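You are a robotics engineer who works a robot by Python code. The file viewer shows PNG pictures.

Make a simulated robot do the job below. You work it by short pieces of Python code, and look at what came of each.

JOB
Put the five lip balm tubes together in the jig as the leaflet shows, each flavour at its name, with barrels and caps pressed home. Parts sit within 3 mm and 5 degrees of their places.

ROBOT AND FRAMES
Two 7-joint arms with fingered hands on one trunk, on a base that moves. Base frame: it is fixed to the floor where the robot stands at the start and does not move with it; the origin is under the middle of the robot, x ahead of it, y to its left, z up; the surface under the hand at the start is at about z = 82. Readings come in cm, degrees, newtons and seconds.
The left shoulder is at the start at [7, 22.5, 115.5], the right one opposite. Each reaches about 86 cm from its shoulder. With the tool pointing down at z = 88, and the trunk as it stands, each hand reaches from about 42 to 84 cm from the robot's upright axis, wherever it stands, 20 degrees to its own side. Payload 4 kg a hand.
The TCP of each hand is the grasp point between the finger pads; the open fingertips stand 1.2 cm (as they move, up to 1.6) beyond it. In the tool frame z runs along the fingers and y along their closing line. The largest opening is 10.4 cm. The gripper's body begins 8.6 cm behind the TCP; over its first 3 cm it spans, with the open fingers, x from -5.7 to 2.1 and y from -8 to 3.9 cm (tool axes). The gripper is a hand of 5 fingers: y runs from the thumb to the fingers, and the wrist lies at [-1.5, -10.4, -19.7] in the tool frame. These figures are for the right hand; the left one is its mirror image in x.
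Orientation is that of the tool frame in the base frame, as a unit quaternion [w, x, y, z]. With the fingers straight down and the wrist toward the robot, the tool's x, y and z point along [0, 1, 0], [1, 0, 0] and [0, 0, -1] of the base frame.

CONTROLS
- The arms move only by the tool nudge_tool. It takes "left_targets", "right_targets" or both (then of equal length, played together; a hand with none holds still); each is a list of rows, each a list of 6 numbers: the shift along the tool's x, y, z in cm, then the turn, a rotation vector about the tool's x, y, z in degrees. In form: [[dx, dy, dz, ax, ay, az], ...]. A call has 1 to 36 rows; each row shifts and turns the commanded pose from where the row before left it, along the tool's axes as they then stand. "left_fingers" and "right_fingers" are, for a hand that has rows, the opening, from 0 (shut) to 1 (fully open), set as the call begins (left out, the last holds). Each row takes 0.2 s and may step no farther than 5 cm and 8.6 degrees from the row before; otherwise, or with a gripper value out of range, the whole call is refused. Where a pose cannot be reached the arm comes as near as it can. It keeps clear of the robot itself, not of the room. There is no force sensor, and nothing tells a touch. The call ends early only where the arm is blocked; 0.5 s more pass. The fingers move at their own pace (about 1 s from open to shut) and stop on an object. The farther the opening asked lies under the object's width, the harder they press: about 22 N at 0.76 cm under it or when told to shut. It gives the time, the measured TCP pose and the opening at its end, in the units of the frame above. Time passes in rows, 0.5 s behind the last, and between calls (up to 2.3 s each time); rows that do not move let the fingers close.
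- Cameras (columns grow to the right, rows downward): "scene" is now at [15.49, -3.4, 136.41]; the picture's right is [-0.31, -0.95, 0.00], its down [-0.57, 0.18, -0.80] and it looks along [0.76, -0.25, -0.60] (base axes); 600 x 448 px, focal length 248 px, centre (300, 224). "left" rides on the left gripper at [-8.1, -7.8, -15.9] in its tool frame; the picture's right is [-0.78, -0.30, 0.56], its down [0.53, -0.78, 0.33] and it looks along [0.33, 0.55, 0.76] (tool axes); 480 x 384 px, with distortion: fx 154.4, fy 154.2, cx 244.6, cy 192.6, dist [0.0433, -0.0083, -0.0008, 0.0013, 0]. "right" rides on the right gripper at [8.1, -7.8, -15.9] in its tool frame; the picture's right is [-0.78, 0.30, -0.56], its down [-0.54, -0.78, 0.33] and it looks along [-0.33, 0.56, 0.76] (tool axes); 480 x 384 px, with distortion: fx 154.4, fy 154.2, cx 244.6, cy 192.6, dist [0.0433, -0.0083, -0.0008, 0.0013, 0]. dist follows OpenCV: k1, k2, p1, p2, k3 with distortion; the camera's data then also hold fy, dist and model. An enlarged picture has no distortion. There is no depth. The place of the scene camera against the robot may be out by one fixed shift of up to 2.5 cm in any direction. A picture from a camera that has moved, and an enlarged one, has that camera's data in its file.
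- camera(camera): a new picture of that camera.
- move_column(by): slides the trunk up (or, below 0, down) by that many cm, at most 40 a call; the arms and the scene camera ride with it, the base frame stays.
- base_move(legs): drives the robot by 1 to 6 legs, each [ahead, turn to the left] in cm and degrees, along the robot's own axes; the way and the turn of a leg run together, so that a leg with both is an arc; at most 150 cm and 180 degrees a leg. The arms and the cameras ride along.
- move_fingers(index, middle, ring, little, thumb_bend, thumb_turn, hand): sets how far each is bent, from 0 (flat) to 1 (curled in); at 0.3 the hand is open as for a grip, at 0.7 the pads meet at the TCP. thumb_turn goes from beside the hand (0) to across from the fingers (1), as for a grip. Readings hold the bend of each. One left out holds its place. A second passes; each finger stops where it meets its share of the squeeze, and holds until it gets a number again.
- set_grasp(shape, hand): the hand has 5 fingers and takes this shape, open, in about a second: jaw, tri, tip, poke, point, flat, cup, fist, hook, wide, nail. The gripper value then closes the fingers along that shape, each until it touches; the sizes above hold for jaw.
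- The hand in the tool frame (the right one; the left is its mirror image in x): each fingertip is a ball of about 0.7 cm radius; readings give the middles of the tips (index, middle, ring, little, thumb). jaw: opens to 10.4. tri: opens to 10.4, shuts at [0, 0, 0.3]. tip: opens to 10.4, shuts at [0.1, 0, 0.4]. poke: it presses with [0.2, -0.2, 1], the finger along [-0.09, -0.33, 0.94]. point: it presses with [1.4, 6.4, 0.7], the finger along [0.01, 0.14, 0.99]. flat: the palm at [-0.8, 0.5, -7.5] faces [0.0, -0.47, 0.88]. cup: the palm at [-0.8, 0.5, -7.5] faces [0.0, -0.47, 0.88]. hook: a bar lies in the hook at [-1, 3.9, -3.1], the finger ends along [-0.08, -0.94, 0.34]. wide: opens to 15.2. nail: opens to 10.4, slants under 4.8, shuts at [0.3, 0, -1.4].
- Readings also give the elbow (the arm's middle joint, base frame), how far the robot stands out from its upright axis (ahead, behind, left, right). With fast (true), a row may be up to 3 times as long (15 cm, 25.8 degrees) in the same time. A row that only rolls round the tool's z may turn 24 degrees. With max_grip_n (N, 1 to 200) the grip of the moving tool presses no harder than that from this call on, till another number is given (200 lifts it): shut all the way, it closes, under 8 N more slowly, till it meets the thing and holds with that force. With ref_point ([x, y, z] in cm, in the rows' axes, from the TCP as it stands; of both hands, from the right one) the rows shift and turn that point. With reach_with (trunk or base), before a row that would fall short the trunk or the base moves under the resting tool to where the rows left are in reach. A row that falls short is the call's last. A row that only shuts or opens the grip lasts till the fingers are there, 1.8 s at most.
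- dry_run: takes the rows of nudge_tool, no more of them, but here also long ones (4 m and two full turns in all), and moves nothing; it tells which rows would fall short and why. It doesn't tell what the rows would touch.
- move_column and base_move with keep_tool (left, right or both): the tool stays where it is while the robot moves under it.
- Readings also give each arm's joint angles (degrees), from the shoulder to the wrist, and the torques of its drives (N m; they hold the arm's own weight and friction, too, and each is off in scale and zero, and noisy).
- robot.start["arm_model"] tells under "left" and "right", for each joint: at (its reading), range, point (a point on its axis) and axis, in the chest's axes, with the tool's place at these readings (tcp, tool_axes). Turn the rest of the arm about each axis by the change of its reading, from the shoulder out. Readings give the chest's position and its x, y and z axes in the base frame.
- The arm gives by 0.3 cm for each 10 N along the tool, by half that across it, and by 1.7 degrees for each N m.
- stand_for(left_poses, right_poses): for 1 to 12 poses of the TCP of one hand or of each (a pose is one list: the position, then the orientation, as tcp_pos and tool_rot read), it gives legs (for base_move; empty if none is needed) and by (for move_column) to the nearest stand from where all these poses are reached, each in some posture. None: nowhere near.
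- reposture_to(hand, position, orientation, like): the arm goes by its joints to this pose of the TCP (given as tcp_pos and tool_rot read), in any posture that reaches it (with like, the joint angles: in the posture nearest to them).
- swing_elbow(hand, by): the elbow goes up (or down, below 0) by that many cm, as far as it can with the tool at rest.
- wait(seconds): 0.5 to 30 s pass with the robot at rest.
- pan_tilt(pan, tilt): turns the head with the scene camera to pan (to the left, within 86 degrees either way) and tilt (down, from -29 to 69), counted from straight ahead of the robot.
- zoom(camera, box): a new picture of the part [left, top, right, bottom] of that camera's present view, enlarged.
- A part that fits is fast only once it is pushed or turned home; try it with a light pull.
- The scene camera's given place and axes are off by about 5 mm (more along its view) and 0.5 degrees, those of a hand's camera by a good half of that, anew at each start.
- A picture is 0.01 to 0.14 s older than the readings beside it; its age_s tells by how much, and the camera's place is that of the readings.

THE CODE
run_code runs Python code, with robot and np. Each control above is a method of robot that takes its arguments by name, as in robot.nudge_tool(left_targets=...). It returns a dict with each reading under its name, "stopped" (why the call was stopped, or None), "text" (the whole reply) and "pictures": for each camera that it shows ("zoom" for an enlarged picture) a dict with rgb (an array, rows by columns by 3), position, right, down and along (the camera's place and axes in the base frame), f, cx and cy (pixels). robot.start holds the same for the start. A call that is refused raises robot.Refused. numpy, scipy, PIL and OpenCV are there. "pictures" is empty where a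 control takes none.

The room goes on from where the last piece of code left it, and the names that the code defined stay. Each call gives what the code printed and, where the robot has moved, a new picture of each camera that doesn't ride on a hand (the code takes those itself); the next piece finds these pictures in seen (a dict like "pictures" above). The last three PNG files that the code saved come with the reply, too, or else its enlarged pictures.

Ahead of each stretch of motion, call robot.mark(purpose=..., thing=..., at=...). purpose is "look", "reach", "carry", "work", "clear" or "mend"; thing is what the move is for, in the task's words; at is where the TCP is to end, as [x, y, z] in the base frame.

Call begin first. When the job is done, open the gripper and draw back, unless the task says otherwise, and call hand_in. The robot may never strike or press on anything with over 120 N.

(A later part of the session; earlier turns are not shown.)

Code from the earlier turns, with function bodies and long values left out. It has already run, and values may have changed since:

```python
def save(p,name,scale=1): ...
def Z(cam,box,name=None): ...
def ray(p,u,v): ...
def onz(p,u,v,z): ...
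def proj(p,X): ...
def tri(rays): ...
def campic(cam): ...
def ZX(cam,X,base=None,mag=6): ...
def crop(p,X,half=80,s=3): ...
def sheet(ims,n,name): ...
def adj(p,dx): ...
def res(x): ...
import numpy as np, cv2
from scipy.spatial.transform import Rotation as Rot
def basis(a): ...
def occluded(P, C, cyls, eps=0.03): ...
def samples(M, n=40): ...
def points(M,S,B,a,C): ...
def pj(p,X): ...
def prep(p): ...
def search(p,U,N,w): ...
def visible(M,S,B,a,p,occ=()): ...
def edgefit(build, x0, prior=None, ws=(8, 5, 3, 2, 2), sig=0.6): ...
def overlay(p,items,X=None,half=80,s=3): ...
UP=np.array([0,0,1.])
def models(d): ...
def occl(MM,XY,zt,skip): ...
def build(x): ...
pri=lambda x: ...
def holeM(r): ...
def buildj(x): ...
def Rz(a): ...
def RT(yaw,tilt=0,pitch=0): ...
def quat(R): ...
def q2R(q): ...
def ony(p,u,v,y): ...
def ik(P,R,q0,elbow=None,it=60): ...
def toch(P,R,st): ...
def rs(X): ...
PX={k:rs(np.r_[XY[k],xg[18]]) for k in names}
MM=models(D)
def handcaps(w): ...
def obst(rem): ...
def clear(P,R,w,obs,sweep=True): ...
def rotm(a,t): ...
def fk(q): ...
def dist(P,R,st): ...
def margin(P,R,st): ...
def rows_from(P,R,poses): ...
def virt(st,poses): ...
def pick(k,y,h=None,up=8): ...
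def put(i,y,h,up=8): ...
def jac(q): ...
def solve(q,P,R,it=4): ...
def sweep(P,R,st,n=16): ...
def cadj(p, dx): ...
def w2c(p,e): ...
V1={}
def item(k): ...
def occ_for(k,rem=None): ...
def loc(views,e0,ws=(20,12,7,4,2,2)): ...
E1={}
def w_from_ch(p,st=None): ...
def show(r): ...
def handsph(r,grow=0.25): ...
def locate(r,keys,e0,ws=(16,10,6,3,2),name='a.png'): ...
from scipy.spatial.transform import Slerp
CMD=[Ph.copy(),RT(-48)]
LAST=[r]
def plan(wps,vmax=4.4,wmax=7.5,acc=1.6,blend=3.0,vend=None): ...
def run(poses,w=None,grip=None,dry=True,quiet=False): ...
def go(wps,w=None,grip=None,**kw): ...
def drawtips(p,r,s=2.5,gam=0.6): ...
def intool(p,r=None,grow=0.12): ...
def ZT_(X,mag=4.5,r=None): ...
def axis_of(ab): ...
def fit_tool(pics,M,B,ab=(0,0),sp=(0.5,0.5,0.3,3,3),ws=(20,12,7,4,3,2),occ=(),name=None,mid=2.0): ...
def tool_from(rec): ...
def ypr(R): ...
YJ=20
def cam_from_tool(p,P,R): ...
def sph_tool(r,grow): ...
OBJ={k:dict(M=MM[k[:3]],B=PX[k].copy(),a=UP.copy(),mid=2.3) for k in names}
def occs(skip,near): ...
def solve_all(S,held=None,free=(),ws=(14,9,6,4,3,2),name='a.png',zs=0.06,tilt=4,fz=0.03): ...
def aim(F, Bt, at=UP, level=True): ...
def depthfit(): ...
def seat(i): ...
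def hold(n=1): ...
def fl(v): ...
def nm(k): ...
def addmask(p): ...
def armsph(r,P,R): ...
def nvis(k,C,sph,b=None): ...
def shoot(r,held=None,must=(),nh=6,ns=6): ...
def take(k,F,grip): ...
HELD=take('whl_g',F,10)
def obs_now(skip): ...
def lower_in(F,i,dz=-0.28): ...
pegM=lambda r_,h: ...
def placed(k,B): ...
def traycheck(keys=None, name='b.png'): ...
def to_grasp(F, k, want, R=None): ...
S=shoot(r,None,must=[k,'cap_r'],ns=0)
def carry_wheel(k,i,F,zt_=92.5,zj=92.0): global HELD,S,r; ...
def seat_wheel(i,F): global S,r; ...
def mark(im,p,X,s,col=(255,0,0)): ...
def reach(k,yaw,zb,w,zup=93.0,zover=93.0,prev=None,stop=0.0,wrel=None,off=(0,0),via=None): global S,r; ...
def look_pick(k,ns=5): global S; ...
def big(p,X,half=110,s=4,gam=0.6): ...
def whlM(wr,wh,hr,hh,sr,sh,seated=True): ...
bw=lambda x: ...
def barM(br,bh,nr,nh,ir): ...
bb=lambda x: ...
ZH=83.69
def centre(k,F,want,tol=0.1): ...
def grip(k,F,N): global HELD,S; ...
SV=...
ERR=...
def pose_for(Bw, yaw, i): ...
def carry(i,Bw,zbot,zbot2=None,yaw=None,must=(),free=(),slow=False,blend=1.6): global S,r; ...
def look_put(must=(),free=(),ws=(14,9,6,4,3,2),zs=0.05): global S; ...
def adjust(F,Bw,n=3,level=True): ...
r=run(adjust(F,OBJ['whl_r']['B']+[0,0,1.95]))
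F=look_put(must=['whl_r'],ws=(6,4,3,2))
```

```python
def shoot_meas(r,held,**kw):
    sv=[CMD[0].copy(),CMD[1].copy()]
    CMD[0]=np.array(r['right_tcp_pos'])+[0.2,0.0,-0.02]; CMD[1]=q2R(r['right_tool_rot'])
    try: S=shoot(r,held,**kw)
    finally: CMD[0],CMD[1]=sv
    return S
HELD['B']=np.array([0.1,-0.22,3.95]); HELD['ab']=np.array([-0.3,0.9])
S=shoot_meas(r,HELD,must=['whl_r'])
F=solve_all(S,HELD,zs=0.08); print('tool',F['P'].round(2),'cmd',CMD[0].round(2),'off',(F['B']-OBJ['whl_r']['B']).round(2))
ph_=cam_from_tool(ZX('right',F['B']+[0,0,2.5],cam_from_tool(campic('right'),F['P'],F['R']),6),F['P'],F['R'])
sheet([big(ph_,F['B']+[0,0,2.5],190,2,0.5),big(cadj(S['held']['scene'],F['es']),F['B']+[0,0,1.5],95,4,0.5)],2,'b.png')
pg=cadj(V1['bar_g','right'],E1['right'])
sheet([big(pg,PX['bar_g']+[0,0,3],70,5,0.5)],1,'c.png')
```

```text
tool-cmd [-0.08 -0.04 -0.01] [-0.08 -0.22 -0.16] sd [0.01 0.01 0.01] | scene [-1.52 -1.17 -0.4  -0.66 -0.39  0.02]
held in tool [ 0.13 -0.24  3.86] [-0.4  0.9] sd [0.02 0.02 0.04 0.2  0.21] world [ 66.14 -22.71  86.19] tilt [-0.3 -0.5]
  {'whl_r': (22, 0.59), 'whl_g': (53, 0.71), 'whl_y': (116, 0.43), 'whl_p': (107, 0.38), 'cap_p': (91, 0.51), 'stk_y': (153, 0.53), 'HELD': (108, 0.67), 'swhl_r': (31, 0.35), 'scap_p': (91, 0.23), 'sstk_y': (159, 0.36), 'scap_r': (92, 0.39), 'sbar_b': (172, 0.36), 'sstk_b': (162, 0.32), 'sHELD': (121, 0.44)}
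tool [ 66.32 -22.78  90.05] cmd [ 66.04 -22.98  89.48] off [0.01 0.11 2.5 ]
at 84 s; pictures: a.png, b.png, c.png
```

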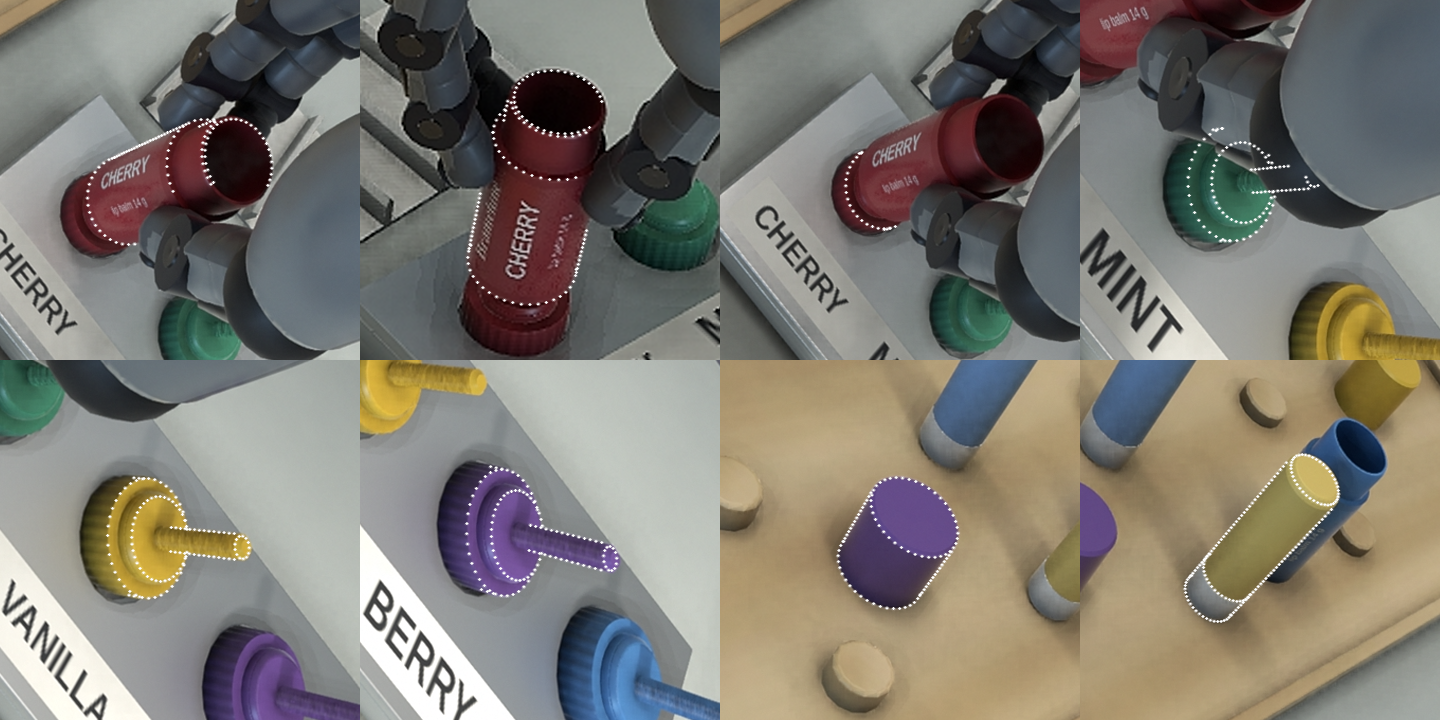

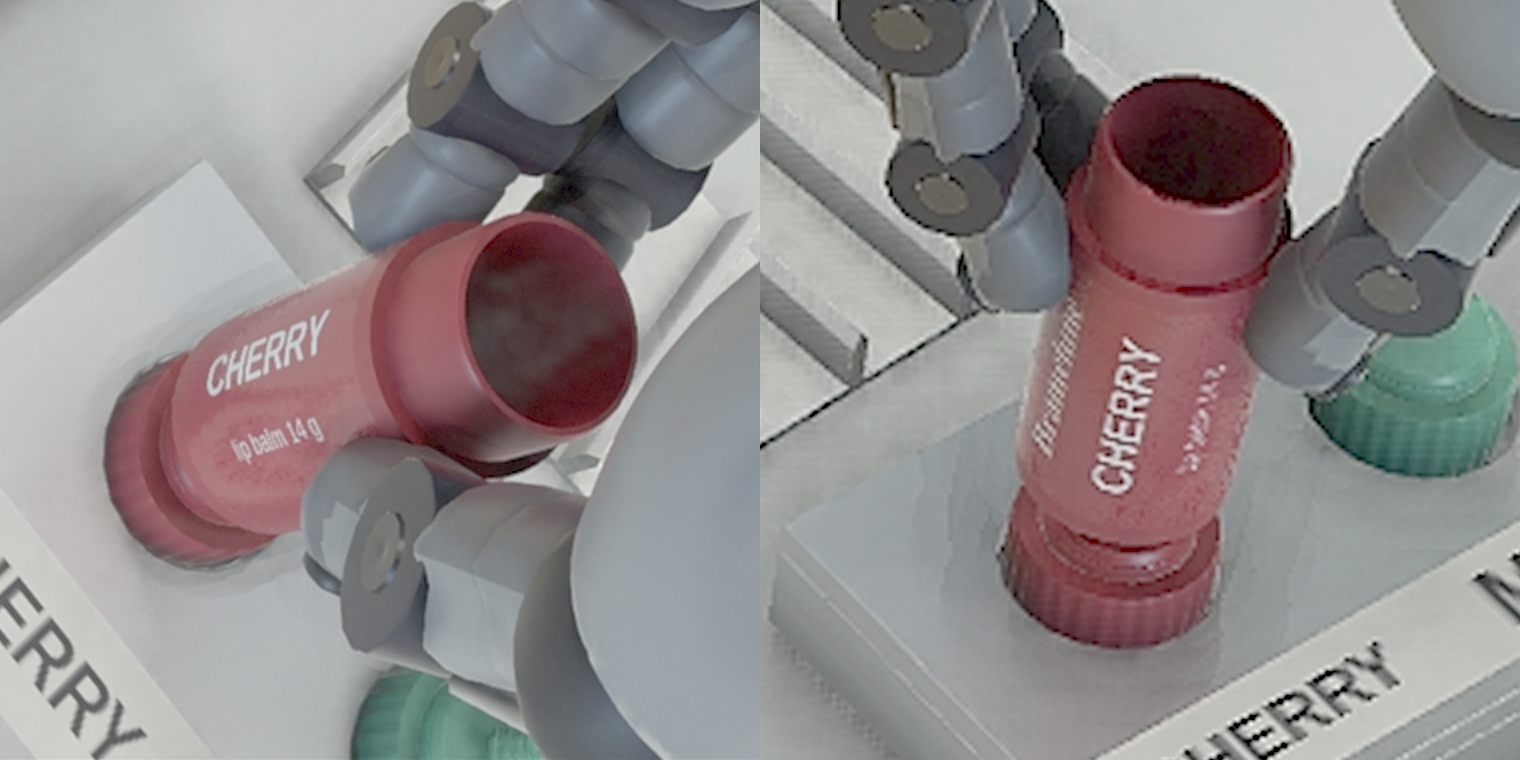

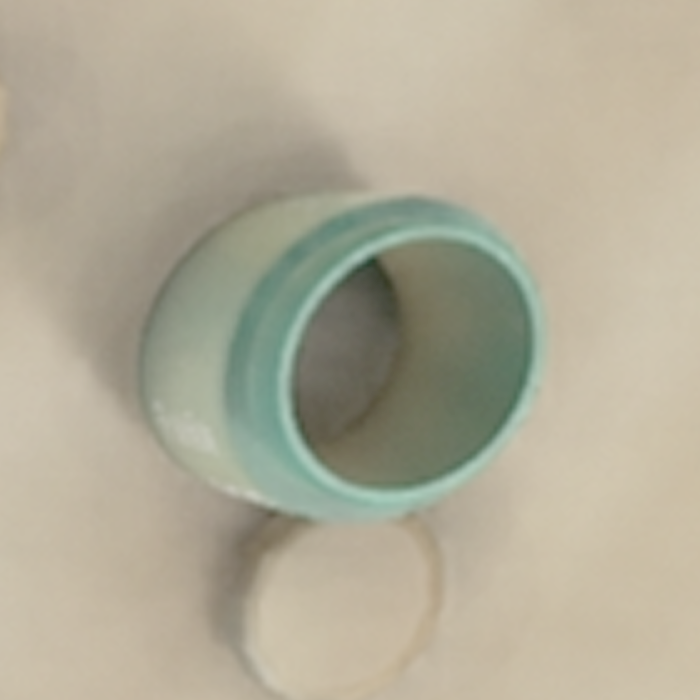

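```python
robot.mark(purpose='work',thing='cherry barrel',at=[66.1,-22.9,88.9])
HELD['B'],HELD['ab']=F['Bt'],F['ab']
def push(d,n=2,dxy=(0,0)):
    P0_=CMD[0].copy(); return run([(P0_+np.r_[dxy,-d]*(j+1)/n,CMD[1]) for j in range(n)],dry=False)
def look_press(tgt,zs=0.25):
    global S
    S=shoot_meas(LAST[0],HELD,must=[tgt]); F=solve_all(S,HELD,zs=zs,ws=(18,12,8,5,3,2)); HELD['B'],HELD['ab']=F['Bt'],F['ab']
    print('tool-CMD',(F['P']-CMD[0]).round(2),'off',(F['B']-OBJ[tgt]['B']).round(2)); return F
r=push(0.5)
F=look_press('whl_r')
```

```text
t 84.7 stop None pos [66.13, -22.82, 89.55] ypr [19.95 -1.24  0.03] w 1.68 q [81.3, 120.2, -107.9, 116.6, 92.3, -27.6, -14.7] chest 120.42
   tips [[0.93, 1.27, 0.41], [-0.88, 1.39, 0.34], [-2.56, -0.4, -6.48], [-3.67, -0.52, -7.12], [0.13, -1.83, 0.29]] tq [-3.45, 1.34, 3.02, 1.86, -0.06, -0.3, -0.19]
   rows 2 meas-cmd [0.09 0.16 0.57] [-0.13 -0.34 -0.04]
tool-cmd [-0.01  0.05  0.01] [-0.01 -0.21 -0.14] sd [0.01 0.01 0.01] | scene [-1.52 -1.18 -0.42 -0.66 -0.39  0.01]
held in tool [ 0.13 -0.25  3.78] [-0.2  0.6] sd [0.02 0.02 0.05 0.2  0.19] world [ 66.13 -22.71  85.75] tilt [-0.7 -0.4]
  {'whl_r': (19, 0.36), 'whl_g': (40, 0.56), 'whl_y': (114, 0.31), 'whl_p': (107, 0.47), 'cap_p': (91, 0.5), 'stk_y': (154, 0.54), 'HELD': (100, 0.54), 'swhl_r': (22, 0.26), 'scap_p': (92, 0.21), 'sstk_y': (159, 0.38), 'scap_r': (92, 0.38), 'sbar_b': (172, 0.33), 'sstk_b': (162, 0.32), 'sHELD': (115, 0.53)}
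tool-CMD [0.28 0.21 0.56] off [0.   0.11 2.06]
at 85 s; pictures: scene, a.png
```

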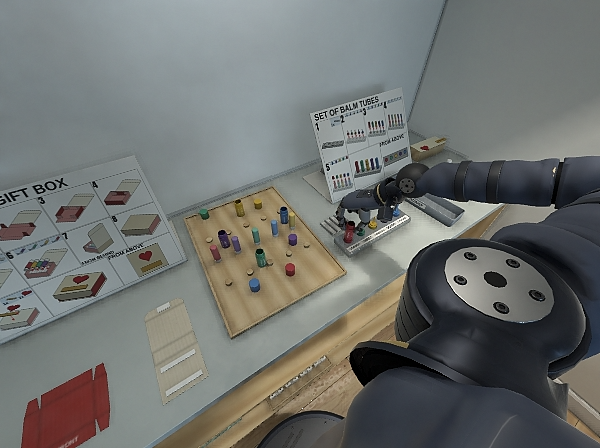

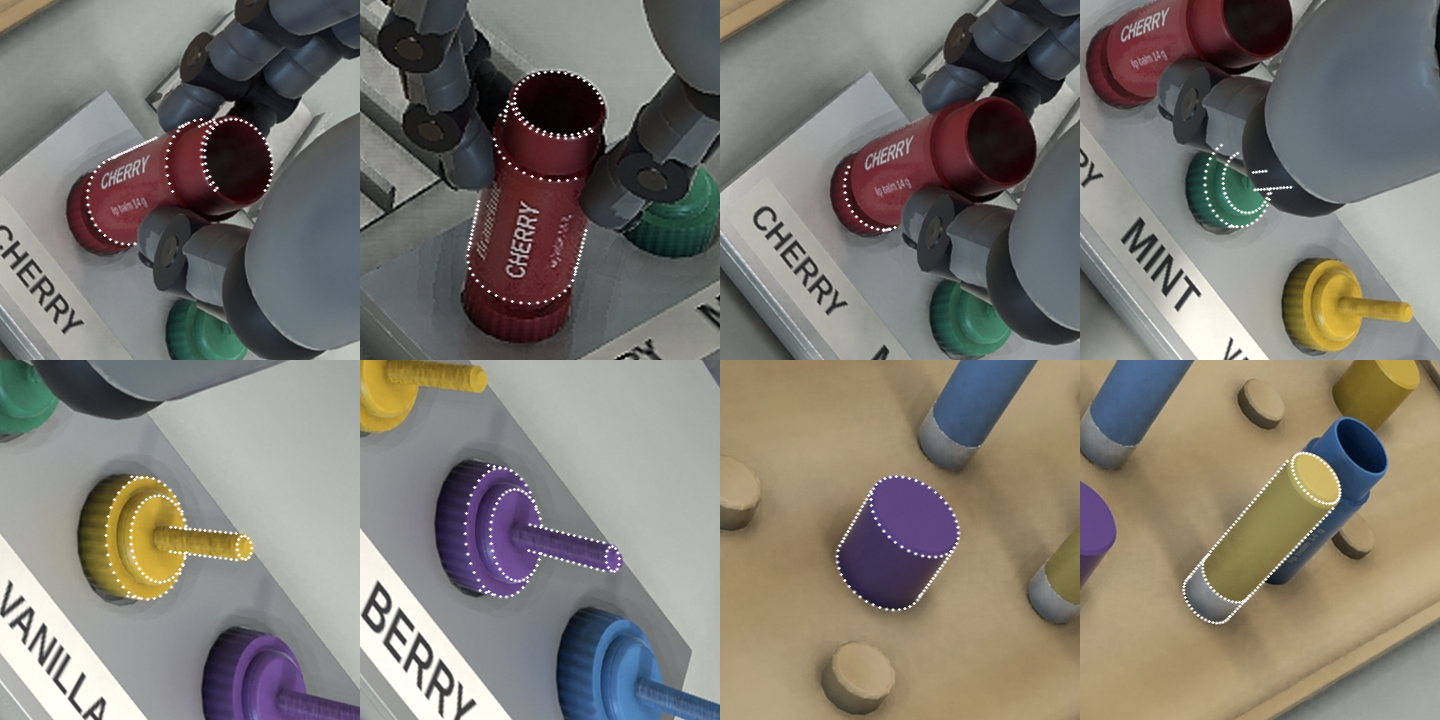

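```python
r=push(1.15,3)
F=look_press('whl_r')
ph_=cam_from_tool(ZX('right',F['B']+[0,0,1.5],cam_from_tool(campic('right'),F['P'],F['R']),6),F['P'],F['R'])
sheet([big(ph_,F['B']+[0,0,1.5],190,2,0.5),big(cadj(S['held']['scene'],F['es']),F['B']+[0,0,1.5],95,4,0.5)],2,'b.png')
```

```text
t 85.5 stop None pos [66.14, -22.75, 88.77] ypr [19.95 -1.46 -0.09] w 1.72 q [81.1, 119.4, -109.4, 115.9, 91.8, -25.8, -14.7] chest 120.45
   tips [[0.93, 1.27, 0.41], [-0.88, 1.39, 0.34], [-2.56, -0.4, -6.48], [-3.67, -0.52, -7.12], [0.11, -1.98, 0.33]] tq [-4.58, 0.81, 0.71, 1.08, -0.21, -1.03, -0.29]
   rows 3 meas-cmd [0.1  0.23 0.94] [-0.17 -0.59 -0.05]
tool-cmd [0.05 0.02 0.01] [-0.16 -0.24 -0.22] sd [0.   0.01 0.01] | scene [-1.48 -1.13 -0.36 -0.63 -0.42  0.04]
held in tool [ 0.08 -0.34  3.63] [0.5 1.6] sd [0.03 0.03 0.05 0.29 0.26] world [ 66.14 -22.75  85.12] tilt [-0.3  0.8]
  {'whl_r': (0, 0), 'whl_y': (115, 0.63), 'whl_p': (106, 0.45), 'cap_p': (90, 0.48), 'stk_y': (156, 0.54), 'cap_r': (92, 0.48), 'HELD': (96, 0.52), 'swhl_r': (0, 0), 'scap_p': (92, 0.21), 'sstk_y': (155, 0.34), 'scap_r': (92, 0.36), 'sbar_b': (172, 0.37), 'sstk_b': (162, 0.32), 'sHELD': (115, 0.49)}
tool-CMD [0.35 0.25 0.93] off [0.01 0.07 1.43]
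at 86 s; pictures: scene, a.png, b.png
```

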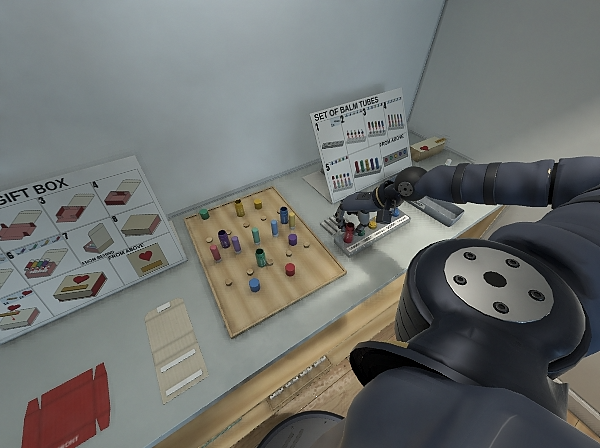

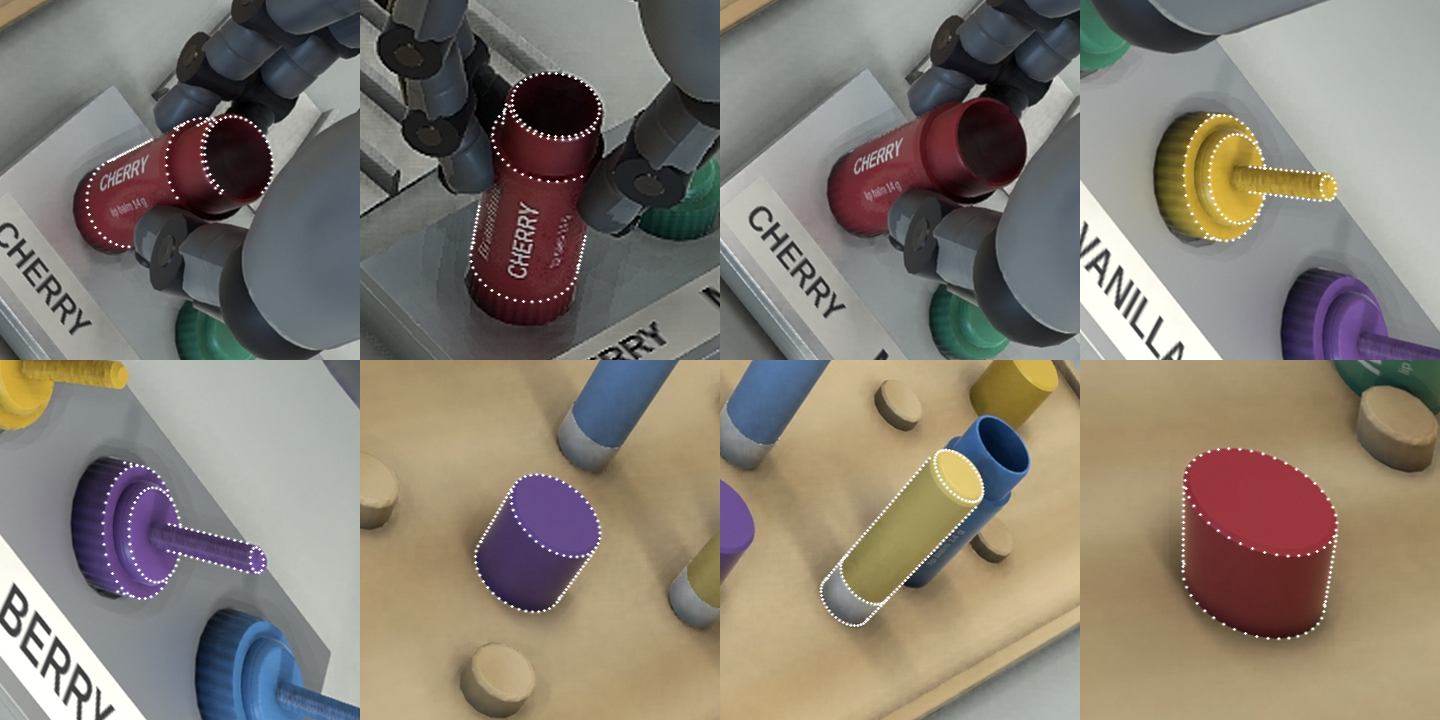

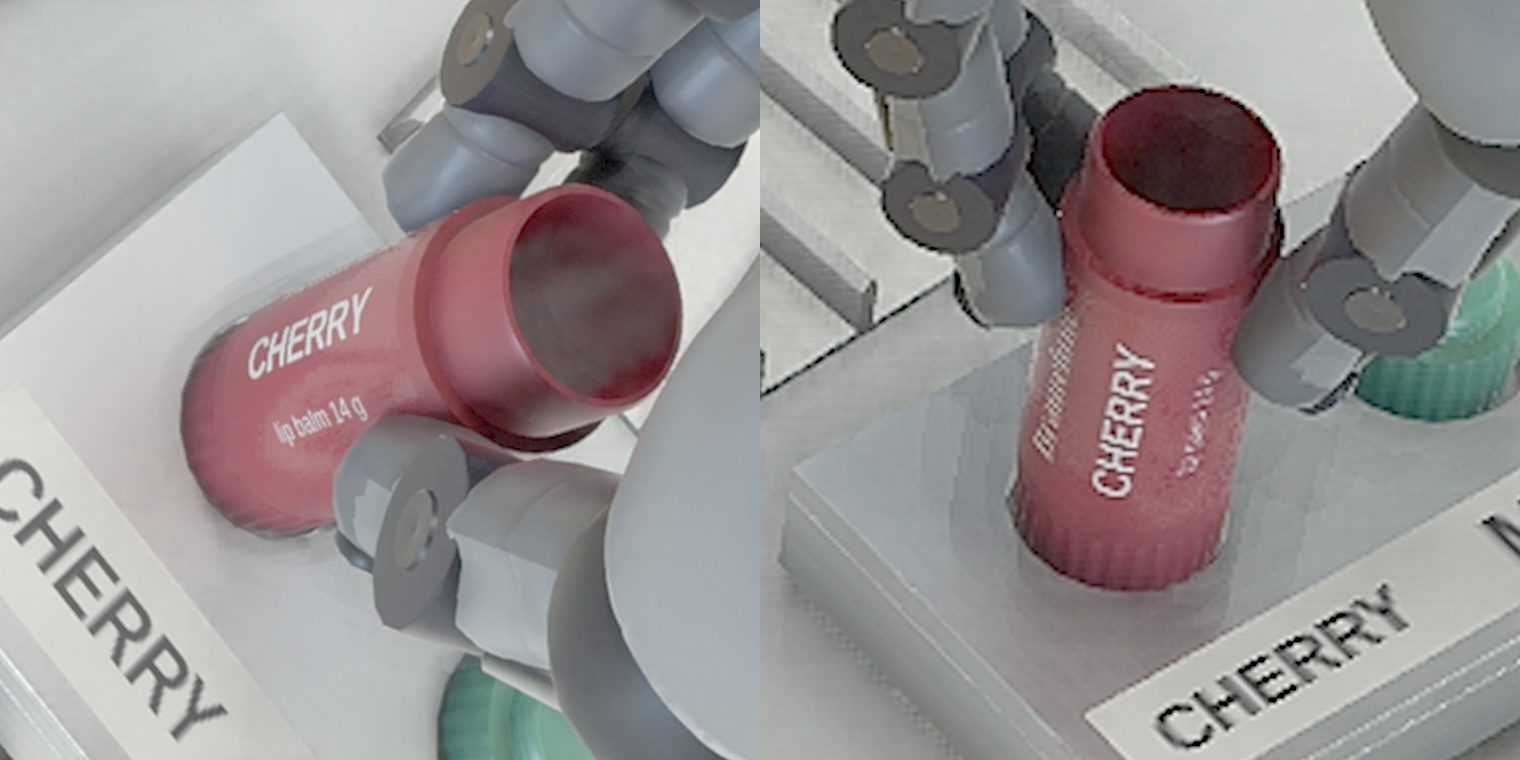

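```python
MM['barS']=dict(MM['bar']); MM['barS']['circ']=MM['bar']['circ'][1:]; MM['barS']['cyl']=[(1.25,-1.376,0)]+MM['bar']['cyl']
def unload(F,i,keep=0.08):
    d=F['P']-CMD[0]-ERR[i]
    return run([(CMD[0]+np.r_[d[:2]*0.7,d[2]-keep]*a,CMD[1]) for a in (0.5,1)],dry=False,quiet=True)
def barrel_done(c,F):
    OBJ.pop('whl_'+c); OBJ['bar_'+c]=dict(M=MM['barS'],B=np.r_[F['B'][:2],ZH+1.376],a=UP.copy(),mid=3.0)
traycheck()
unload(F,0); barrel_done('r',F)
F=reach('bar_g',35,4.1,3.9,zup=93.3,zover=92.0,prev='bar_r',off=(0,0.0))
```

```text
tray check: 14 seen, doubtful: [] hidden: []
t 90.5 stop None pos [74.92, 1.52, 86.95] ypr [34.97  0.05  0.1 ] w 3.98 q [71.9, 80.7, -98.3, 120.6, 50.3, -36.9, 37.9] chest 120.66
   tips [[0.88, 2.55, 0.38], [-0.95, 2.71, 0.41], [-2.45, -0.67, -5.63], [-3.69, -0.85, -6.25], [-0.08, -2.76, 0.27]] tq [7.76, 3.84, 7.11, 3.61, -0.1, 0.79, -0.1]
   rows 12 meas-cmd [ 0.05  0.09 -0.01] [ 0.05  0.1  -0.03]
tool-cmd [ 0.15  0.19 -0.07] [ 0.12 -0.06  0.07] sd [0.   0.   0.01] | scene [-1.63 -1.02 -0.41 -0.53 -0.29  0.02]
  bar_g [74.98  1.48 82.86] moved [-0.01 -0.01  0.03] tilt [-0.1  0. ]
  {'bar_g': (166, 0.49), 'cap_b': (90, 0.52), 'cap_r': (90, 0.87), 'cap_p': (91, 0.62), 'stk_r': (153, 0.29), 'bar_p': (93, 0.42), 'sbar_g': (60, 0.34), 'scap_b': (92, 0.45), 'scap_r': (92, 0.49), 'sstk_p': (146, 0.63), 'scap_p': (83, 0.29)}
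part in tool [-0.1  -0.12  4.06]
at 90 s; pictures: scene, a.png
```

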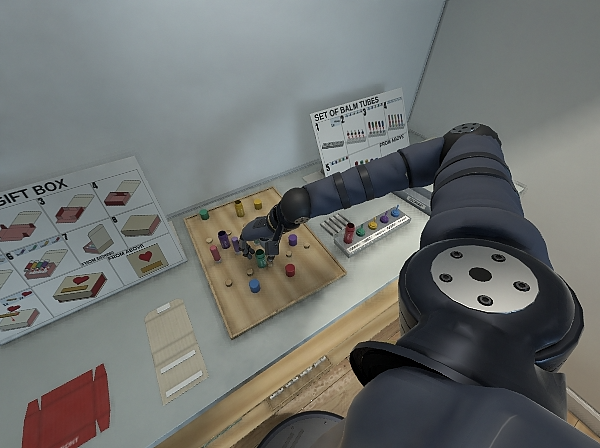

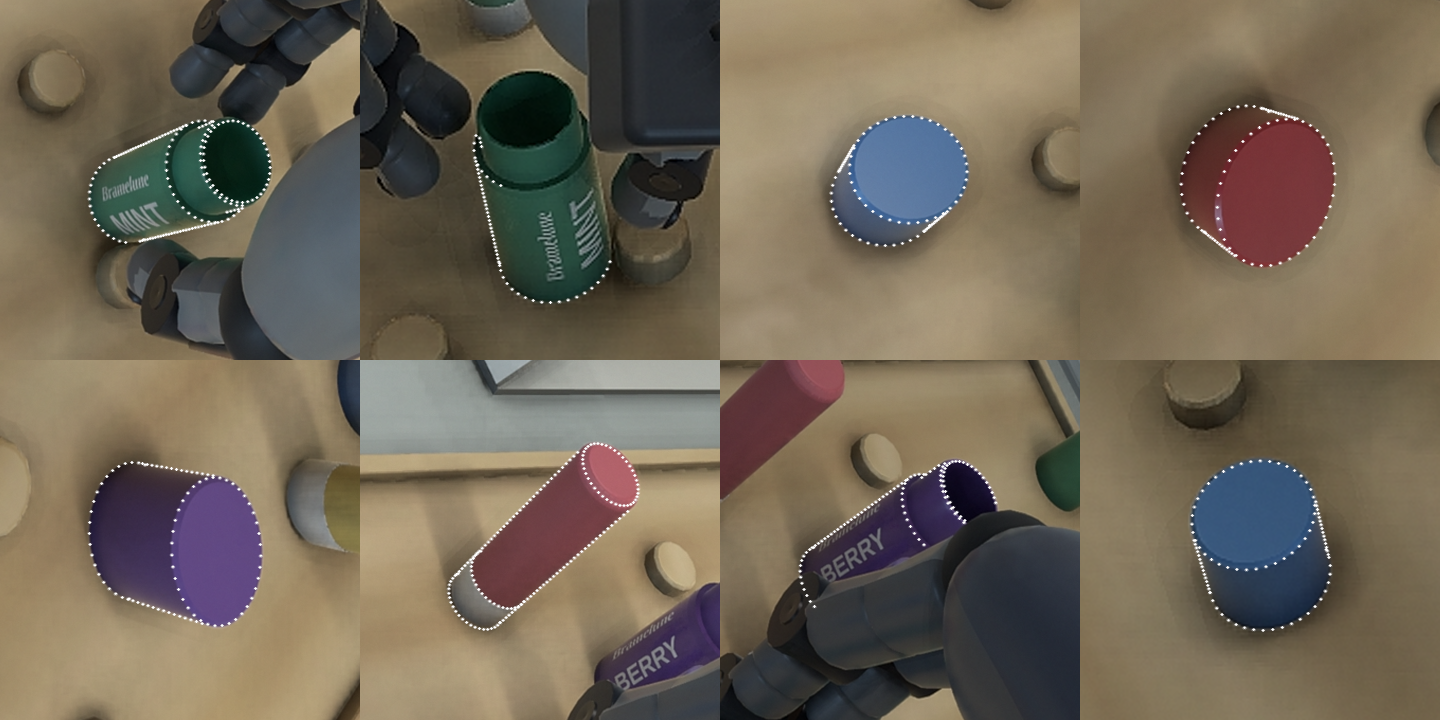

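```python
F=centre('bar_g',F,[0.04,-0.06,4.08],tol=0.2)
F=grip('bar_g',F,22)
F=carry(1,OBJ['whl_g']['B']+[0,0,3.15],90.5,92.6,must=['whl_g','bar_r'],free=['bar_r'])
```

```text
t 92.2 stop None pos [74.9, 1.48, 86.98] ypr [34.97  0.05  0.1 ] w 1.7 q [72.0, 80.8, -98.2, 120.7, 50.3, -36.9, 37.8] chest 120.66
   tips [[0.98, 1.07, 0.34], [-1.02, 1.5, 0.22], [-2.5, -0.69, -6.14], [-3.56, -0.86, -6.57], [0.04, -1.7, 0.23]] tq [7.74, 3.07, 7.2, 3.13, -0.12, 0.71, -0.15]
   rows 1 meas-cmd [0.03 0.05 0.02] [ 0.05  0.1  -0.03]
tool-cmd [ 0.13  0.16 -0.03] [ 0.12 -0.04  0.05] sd [0.   0.   0.01] | scene [-1.6  -1.02 -0.42 -0.54 -0.31  0.06]
held in tool [-0.11 -0.14  4.01] [-0.5  0.8] sd [0.02 0.02 0.04 0.19 0.23] world [74.95  1.43 82.92] tilt [ 0.9 -0.1]
  {'cap_b': (90, 0.49), 'cap_r': (89, 0.9), 'cap_p': (91, 0.74), 'stk_r': (152, 0.28), 'bar_p': (101, 0.47), 'cap_g': (68, 0.34), 'HELD': (85, 0.34), 'scap_b': (92, 0.49), 'scap_r': (92, 0.55), 'sstk_p': (153, 0.26), 'scap_p': (82, 0.23), 'sHELD': (31, 0.2)}
t 95.5 stop None pos [65.94, -27.6, 90.98] ypr [19.95 -0.71 -0.62] w 1.72 q [89.0, 123.6, -107.5, 110.2, 100.8, -37.4, -27.8] chest 120.36
   tips [[0.81, 1.2, 0.36], [-0.91, 1.53, 0.38], [-2.47, -0.44, -6.62], [-3.67, -0.47, -7.11], [-0.04, -1.82, 0.22]] tq [-1.78, 0.6, 6.78, 2.16, 0.09, 0.51, -0.2]
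   rows 14 meas-cmd [ 0.08 -0.    0.13] [-0.08  0.01 -0.05]
tool-cmd [0.21 0.08 0.09] [-0.07 -0.12 -0.04] sd [0.01 0.01 0.01] | scene [-1.51 -1.06 -0.55 -0.53 -0.39  0.05]
held in tool [-0.28 -0.26  3.98] [0.3 1.2] sd [0.02 0.02 0.03 0.2  0.18] world [ 65.99 -27.89  86.96] tilt [-0.  1.]
  bar_r [ 66.1  -22.75  85.06] moved [-0.05  0.   -0.  ] tilt [0.2 0.1]
  {'whl_g': (43, 1.33), 'bar_r': (150, 0.22), 'whl_y': (88, 0.4), 'whl_p': (110, 0.51), 'whl_b': (112, 0.54), 'cap_p': (91, 0.56), 'HELD': (88, 0.42), 'swhl_g': (60, 0.57), 'sbar_r': (151, 0.46), 'swhl_y': (61, 0.38), 'swhl_p': (118, 0.29), 'scap_p': (91, 0.26), 'sstk_y': (159, 0.38), 'sHELD': (116, 0.37)}
off [ 0.07 -0.08  3.27]
at 95 s; pictures: scene, a.png
```

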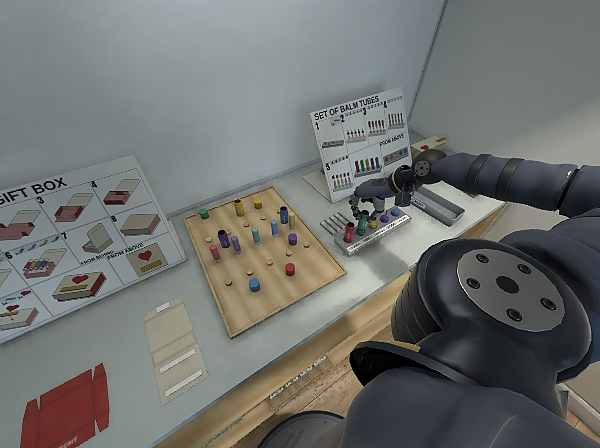

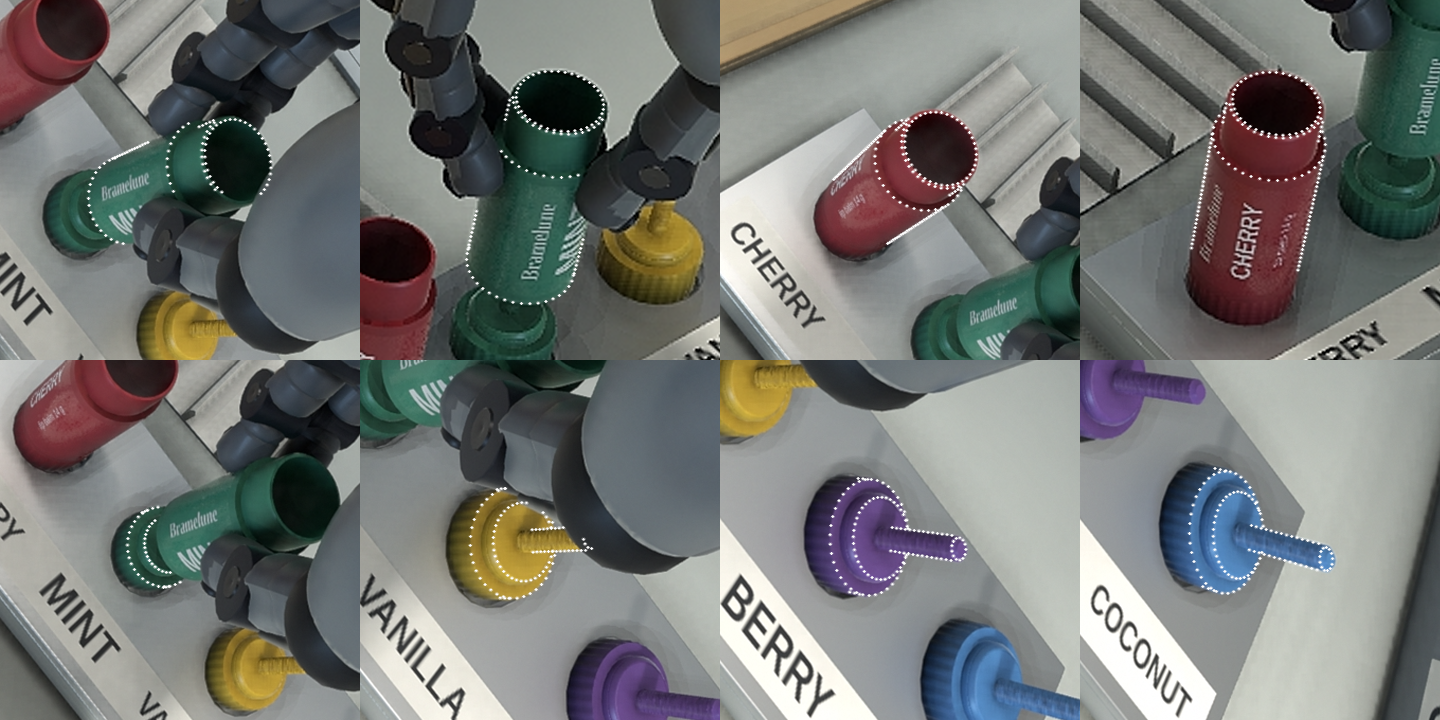

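```python
def press_home(F,tgt,zseat,over=1.3,ff=(-0.08,-0.15),n=5,eng=1.35):
    global r
    B=OBJ[tgt]['B']; robot.mark(purpose='work',thing=nm(HELD['k']),at=fl(np.r_[B[:2],zseat+HELD['B'][2]]))
    ps=adjust(F,np.r_[B[:2],zseat+eng],n=2); P,R=ps[-1]; d=eng+over
    for j in range(1,n+1):
        s=d*j/n; ps.append((P+np.r_[np.array(ff)*min(1,s/0.8),-s],R))
    r=run(ps)
    HELD['B']=HELD['B']-[0,0,0.3]
    return look_press(tgt)
F=press_home(F,'whl_g',ZH+1.376)
```

```text
t 97.2 stop None pos [65.82, -27.52, 88.64] ypr [19.79 -1.56 -0.03] w 1.69 q [90.6, 122.5, -112.8, 107.9, 103.0, -33.5, -31.4] chest 120.28
   tips [[0.92, 1.01, 0.31], [-0.76, 1.6, 0.31], [-2.47, -0.44, -6.62], [-3.67, -0.47, -7.11], [0.03, -1.69, 0.28]] tq [-4.17, -0.08, 1.1, 1.26, -0.38, -0.87, -0.33]
   rows 7 meas-cmd [0.11 0.22 0.98] [-0.26 -0.59 -0.21]
tool-cmd [-0.05  0.02  0.06] [ 0.07 -0.11  0.04] sd [0.   0.   0.01] | scene [-1.4  -1.24 -0.48 -0.71 -0.47  0.08]
held in tool [-0.39 -0.18  3.61] [1.2 1.1] sd [0.03 0.03 0.04 0.37 0.33] world [ 66.03 -27.9   85.06] tilt [-1.   0.9]
  {'whl_g': (1, 0.33), 'bar_r': (149, 0.21), 'whl_y': (42, 0.6), 'whl_p': (112, 0.45), 'whl_b': (106, 0.67), 'cap_p': (90, 0.52), 'HELD': (66, 0.36), 'swhl_g': (8, 0.49), 'sbar_r': (151, 0.41), 'scap_p': (92, 0.2), 'sstk_y': (160, 0.4), 'sbar_b': (171, 0.27), 'scap_r': (92, 0.4), 'sHELD': (90, 0.39)}
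tool-CMD [0.26 0.24 1.02] off [ 0.11 -0.08  1.37]
at 97 s; pictures: scene, a.png
```

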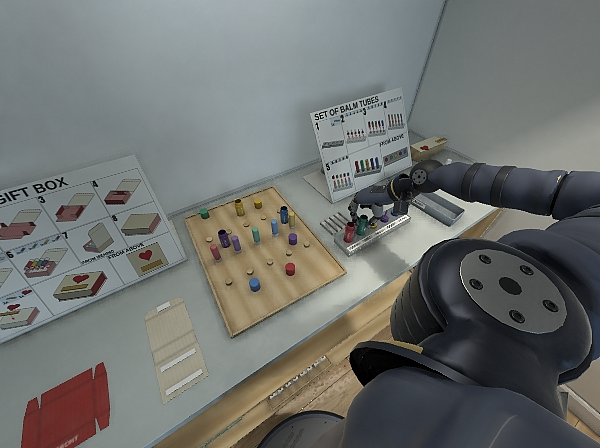

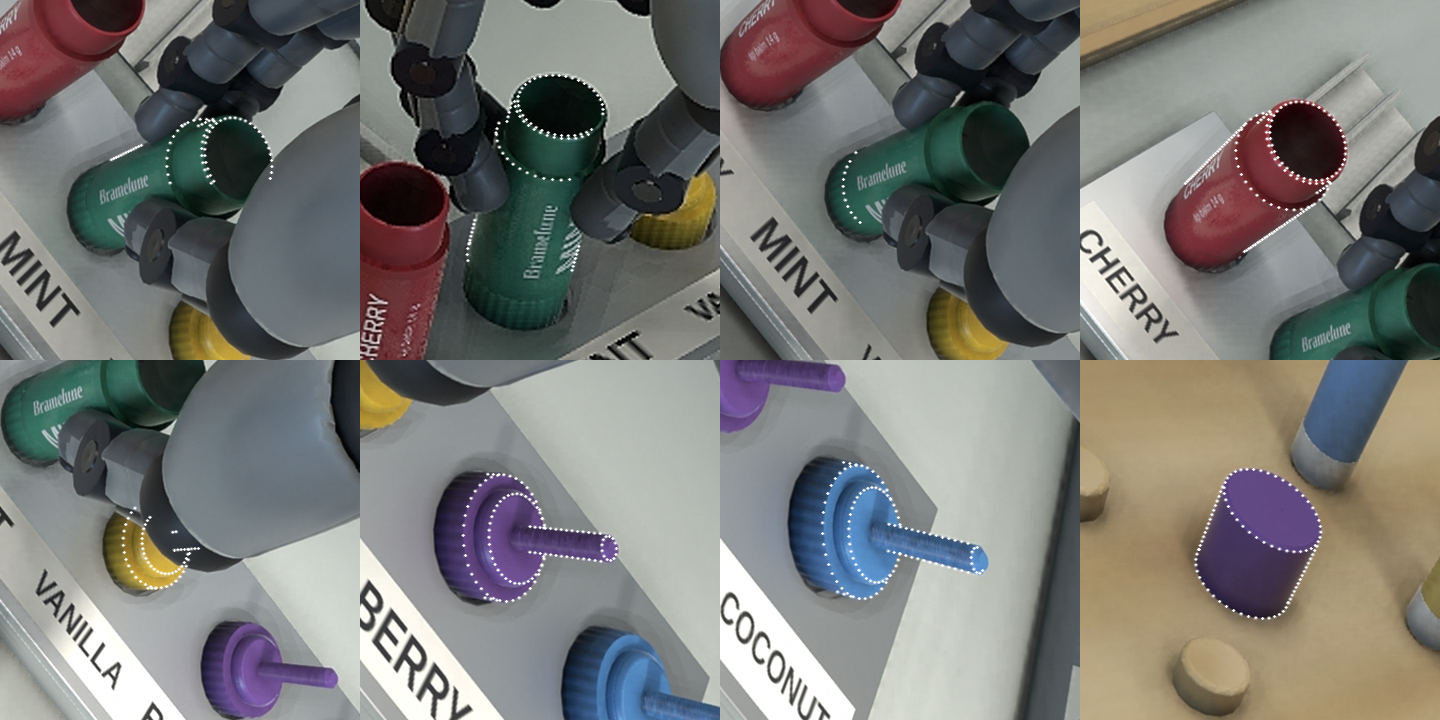

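```python
def reach(k,yaw,zb,w,zup=93.0,zover=93.0,prev=None,stop=0.0,wrel=None,want=(0.04,-0.06),via=None,err=None):
    global r,S
    robot.mark(purpose='clear',thing=nm(prev),at=fl(np.r_[CMD[0][:2],zup]))
    r=run(hold(1),w=wrel or w,dry=False,quiet=True)
    B=OBJ[k]['B']
    if err is None: err=np.array([np.interp(B[0],[65,75,93,101],[0.1,0.15,0.34,0.25]),0.18,-0.06])
    Rg=RT(yaw); G=B-Rg@np.r_[want,zb]-err
    robot.mark(purpose='reach',thing=nm(k),at=fl(G))
    r=go([(np.r_[CMD[0][:2],zup],CMD[1],1.5)]+(via or [])+[(np.r_[G[:2],zover],Rg,1.6),(G+[0,0,stop],Rg)],w=(w if wrel else None),acc=1.2,vend=0.45)
    return look_pick(k)
traycheck()
unload(F,1); barrel_done('g',F); OBJ['bar_g']['B'][:2]=[65.92,-27.85]
F=reach('bar_y',35,4.1,3.9,zup=93.6,zover=92.3,prev='bar_g')
```

```text
tray check: 13 seen, doubtful: [] hidden: []
t 103.0 stop None pos [96.13, -3.21, 87.05] ypr [34.72  0.15  0.05] w 4.15 q [77.9, 57.3, -96.4, 66.3, 101.3, -36.2, -17.0] chest 120.56
   tips [[0.9, 2.65, 0.33], [-0.9, 2.71, 0.44], [-2.49, -0.63, -5.62], [-3.57, -0.86, -6.19], [-0.05, -2.83, 0.3]] tq [13.97, 2.89, 7.03, 1.31, 0.32, 0.87, -0.2]
   rows 15 meas-cmd [ 0.01 -0.01  0.06] [-0.05  0.15 -0.28]
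tool-cmd [0.22 0.18 0.1 ] [-0.03  0.07 -0.26] sd [0.   0.   0.01] | scene [-1.57 -1.15 -0.52 -0.63 -0.34 -0.04]
  bar_y [96.34 -3.02 82.86] moved [-0.01  0.    0.02] tilt [ 0.2 -0. ]
  {'bar_y': (167, 0.52), 'cap_y': (60, 0.32), 'cap_g': (92, 0.56), 'bar_p': (161, 0.31), 'stk_g': (109, 0.5), 'stk_p': (134, 0.75), 'sbar_y': (174, 0.44), 'scap_y': (92, 0.28), 'scap_g': (93, 0.29), 'sbar_p': (168, 0.28), 'sstk_g': (156, 0.19)}
part in tool [-0.   -0.    4.26]
at 103 s; pictures: scene, a.png
```

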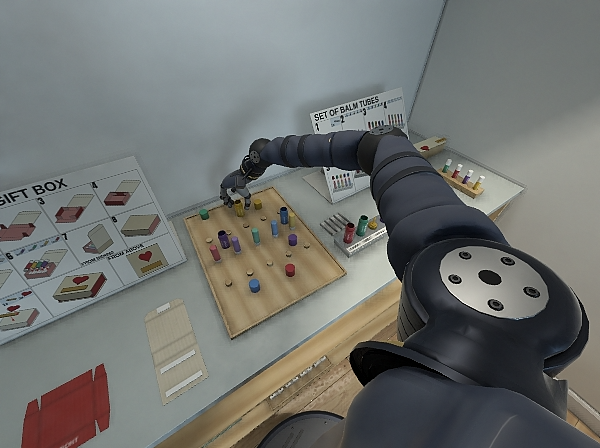

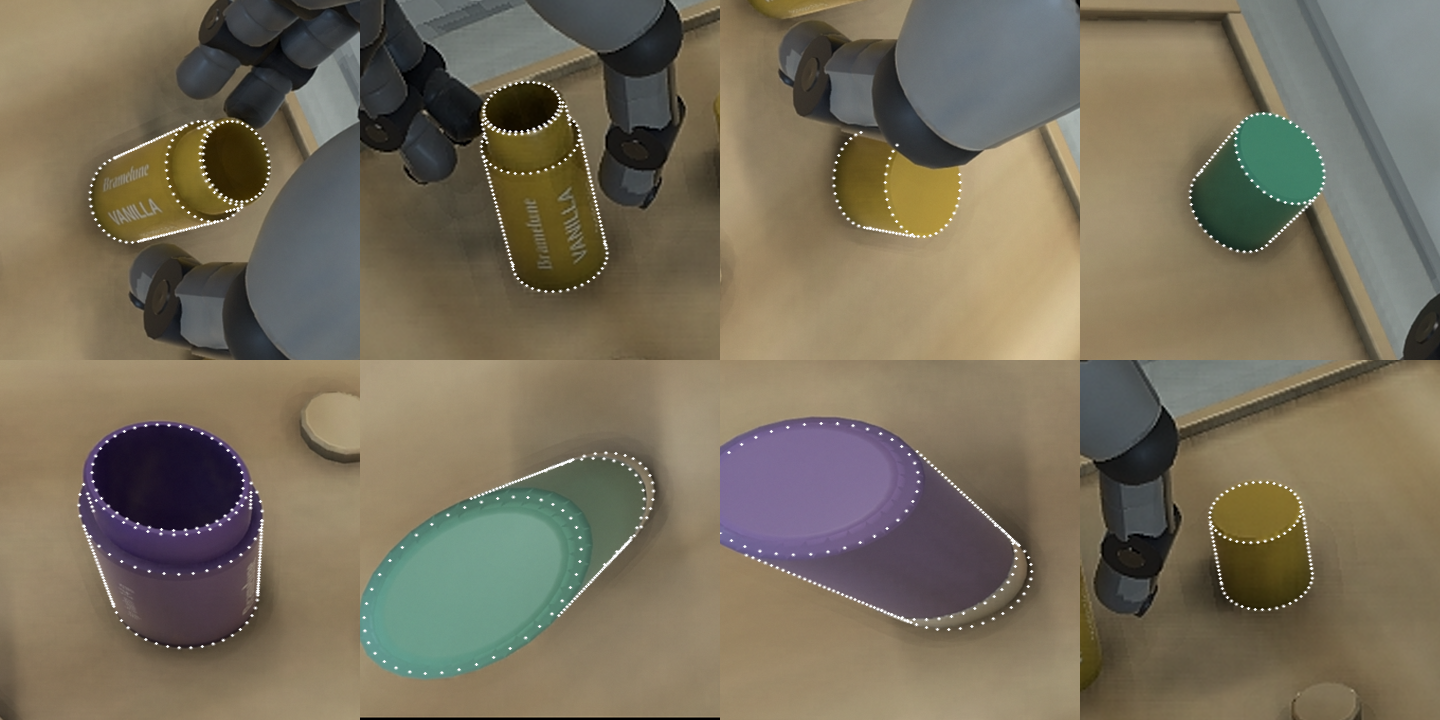

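```python
SV+=[(k_,cam_from_tool(p,F['P'],F['R']),occs(k_,OBJ[k_]['B'])) for k_,p in S['hand'].items() if k_[:3]=='stk']
F=grip('bar_y',F,22)
F=carry(2,OBJ['whl_y']['B']+[0,0,3.1],91.0,92.2,must=['whl_y','bar_g'],free=['bar_g'])
```

```text
t 104.5 stop None pos [96.14, -3.22, 87.05] ypr [34.72  0.15  0.05] w 2.22 q [77.9, 57.3, -96.4, 66.3, 101.2, -36.2, -16.9] chest 120.56
   tips [[0.88, 1.31, 0.43], [-0.83, 1.53, 0.4], [-2.49, -0.63, -5.62], [-3.57, -0.86, -6.19], [-0.01, -2.35, 0.34]] tq [14.23, 2.43, 6.78, 1.53, 0.28, 0.82, -0.18]
   rows 1 meas-cmd [ 0.02 -0.02  0.06] [-0.05  0.15 -0.28]
tool-cmd [0.23 0.16 0.1 ] [-0.03  0.06 -0.3 ] sd [0.   0.   0.01] | scene [-1.57 -1.15 -0.52 -0.62 -0.33 -0.05]
held in tool [ 0.11 -0.31  4.23] [-0.2 -0. ] sd [0.02 0.02 0.03 0.19 0.2 ] world [96.04 -3.12 82.87] tilt [ 0.2 -0.1]
  {'cap_y': (74, 0.35), 'cap_g': (91, 0.58), 'bar_p': (164, 0.3), 'stk_g': (111, 0.47), 'stk_p': (144, 0.95), 'HELD': (111, 0.49), 'scap_y': (92, 0.22), 'scap_g': (93, 0.3), 'sbar_p': (168, 0.26), 'sstk_g': (155, 0.25), 'sHELD': (125, 0.41)}
t 108.3 stop None pos [65.77, -32.58, 91.16] ypr [20.11  0.    0.  ] w 1.64 q [96.4, 123.7, -109.2, 99.8, 107.1, -45.6, -39.3] chest 120.57
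   tips [[1.0, 1.26, 0.44], [-0.77, 1.4, 0.47], [-2.52, -0.43, -6.59], [-3.67, -0.49, -7.06], [-0.03, -1.88, 0.39]] tq [-0.66, -1.52, 7.82, 2.38, 0.38, 0.75, -0.14]
   rows 17 meas-cmd [0.08 0.19 0.04] [0.17 0.06 0.11]
tool-cmd [ 0.22  0.17 -0.02] [ 0.25 -0.11  0.06] sd [0.01 0.01 0.01] | scene [-1.43 -1.08 -0.59 -0.6  -0.46  0.07]
held in tool [ 0.14 -0.33  4.16] [-0.3  1.2] sd [0.02 0.01 0.02 0.2  0.17] world [ 65.57 -32.58  86.94] tilt [1.1 0.1]
  bar_g [ 65.89 -27.89  85.07] moved [-0.03 -0.04  0.  ] tilt [ 0.2 -0. ]
  {'whl_y': (38, 0.53), 'bar_g': (143, 0.22), 'whl_p': (94, 0.75), 'bar_r': (149, 0.35), 'whl_b': (111, 0.37), 'stk_y': (153, 0.38), 'HELD': (104, 0.48), 'swhl_y': (56, 0.37), 'sbar_g': (150, 0.3), 'swhl_p': (76, 0.36), 'sbar_r': (151, 0.43), 'swhl_b': (115, 0.31), 'sstk_y': (157, 0.36), 'sHELD': (120, 0.32)}
off [0.   0.23 3.25]
at 108 s; pictures: scene, a.png
```

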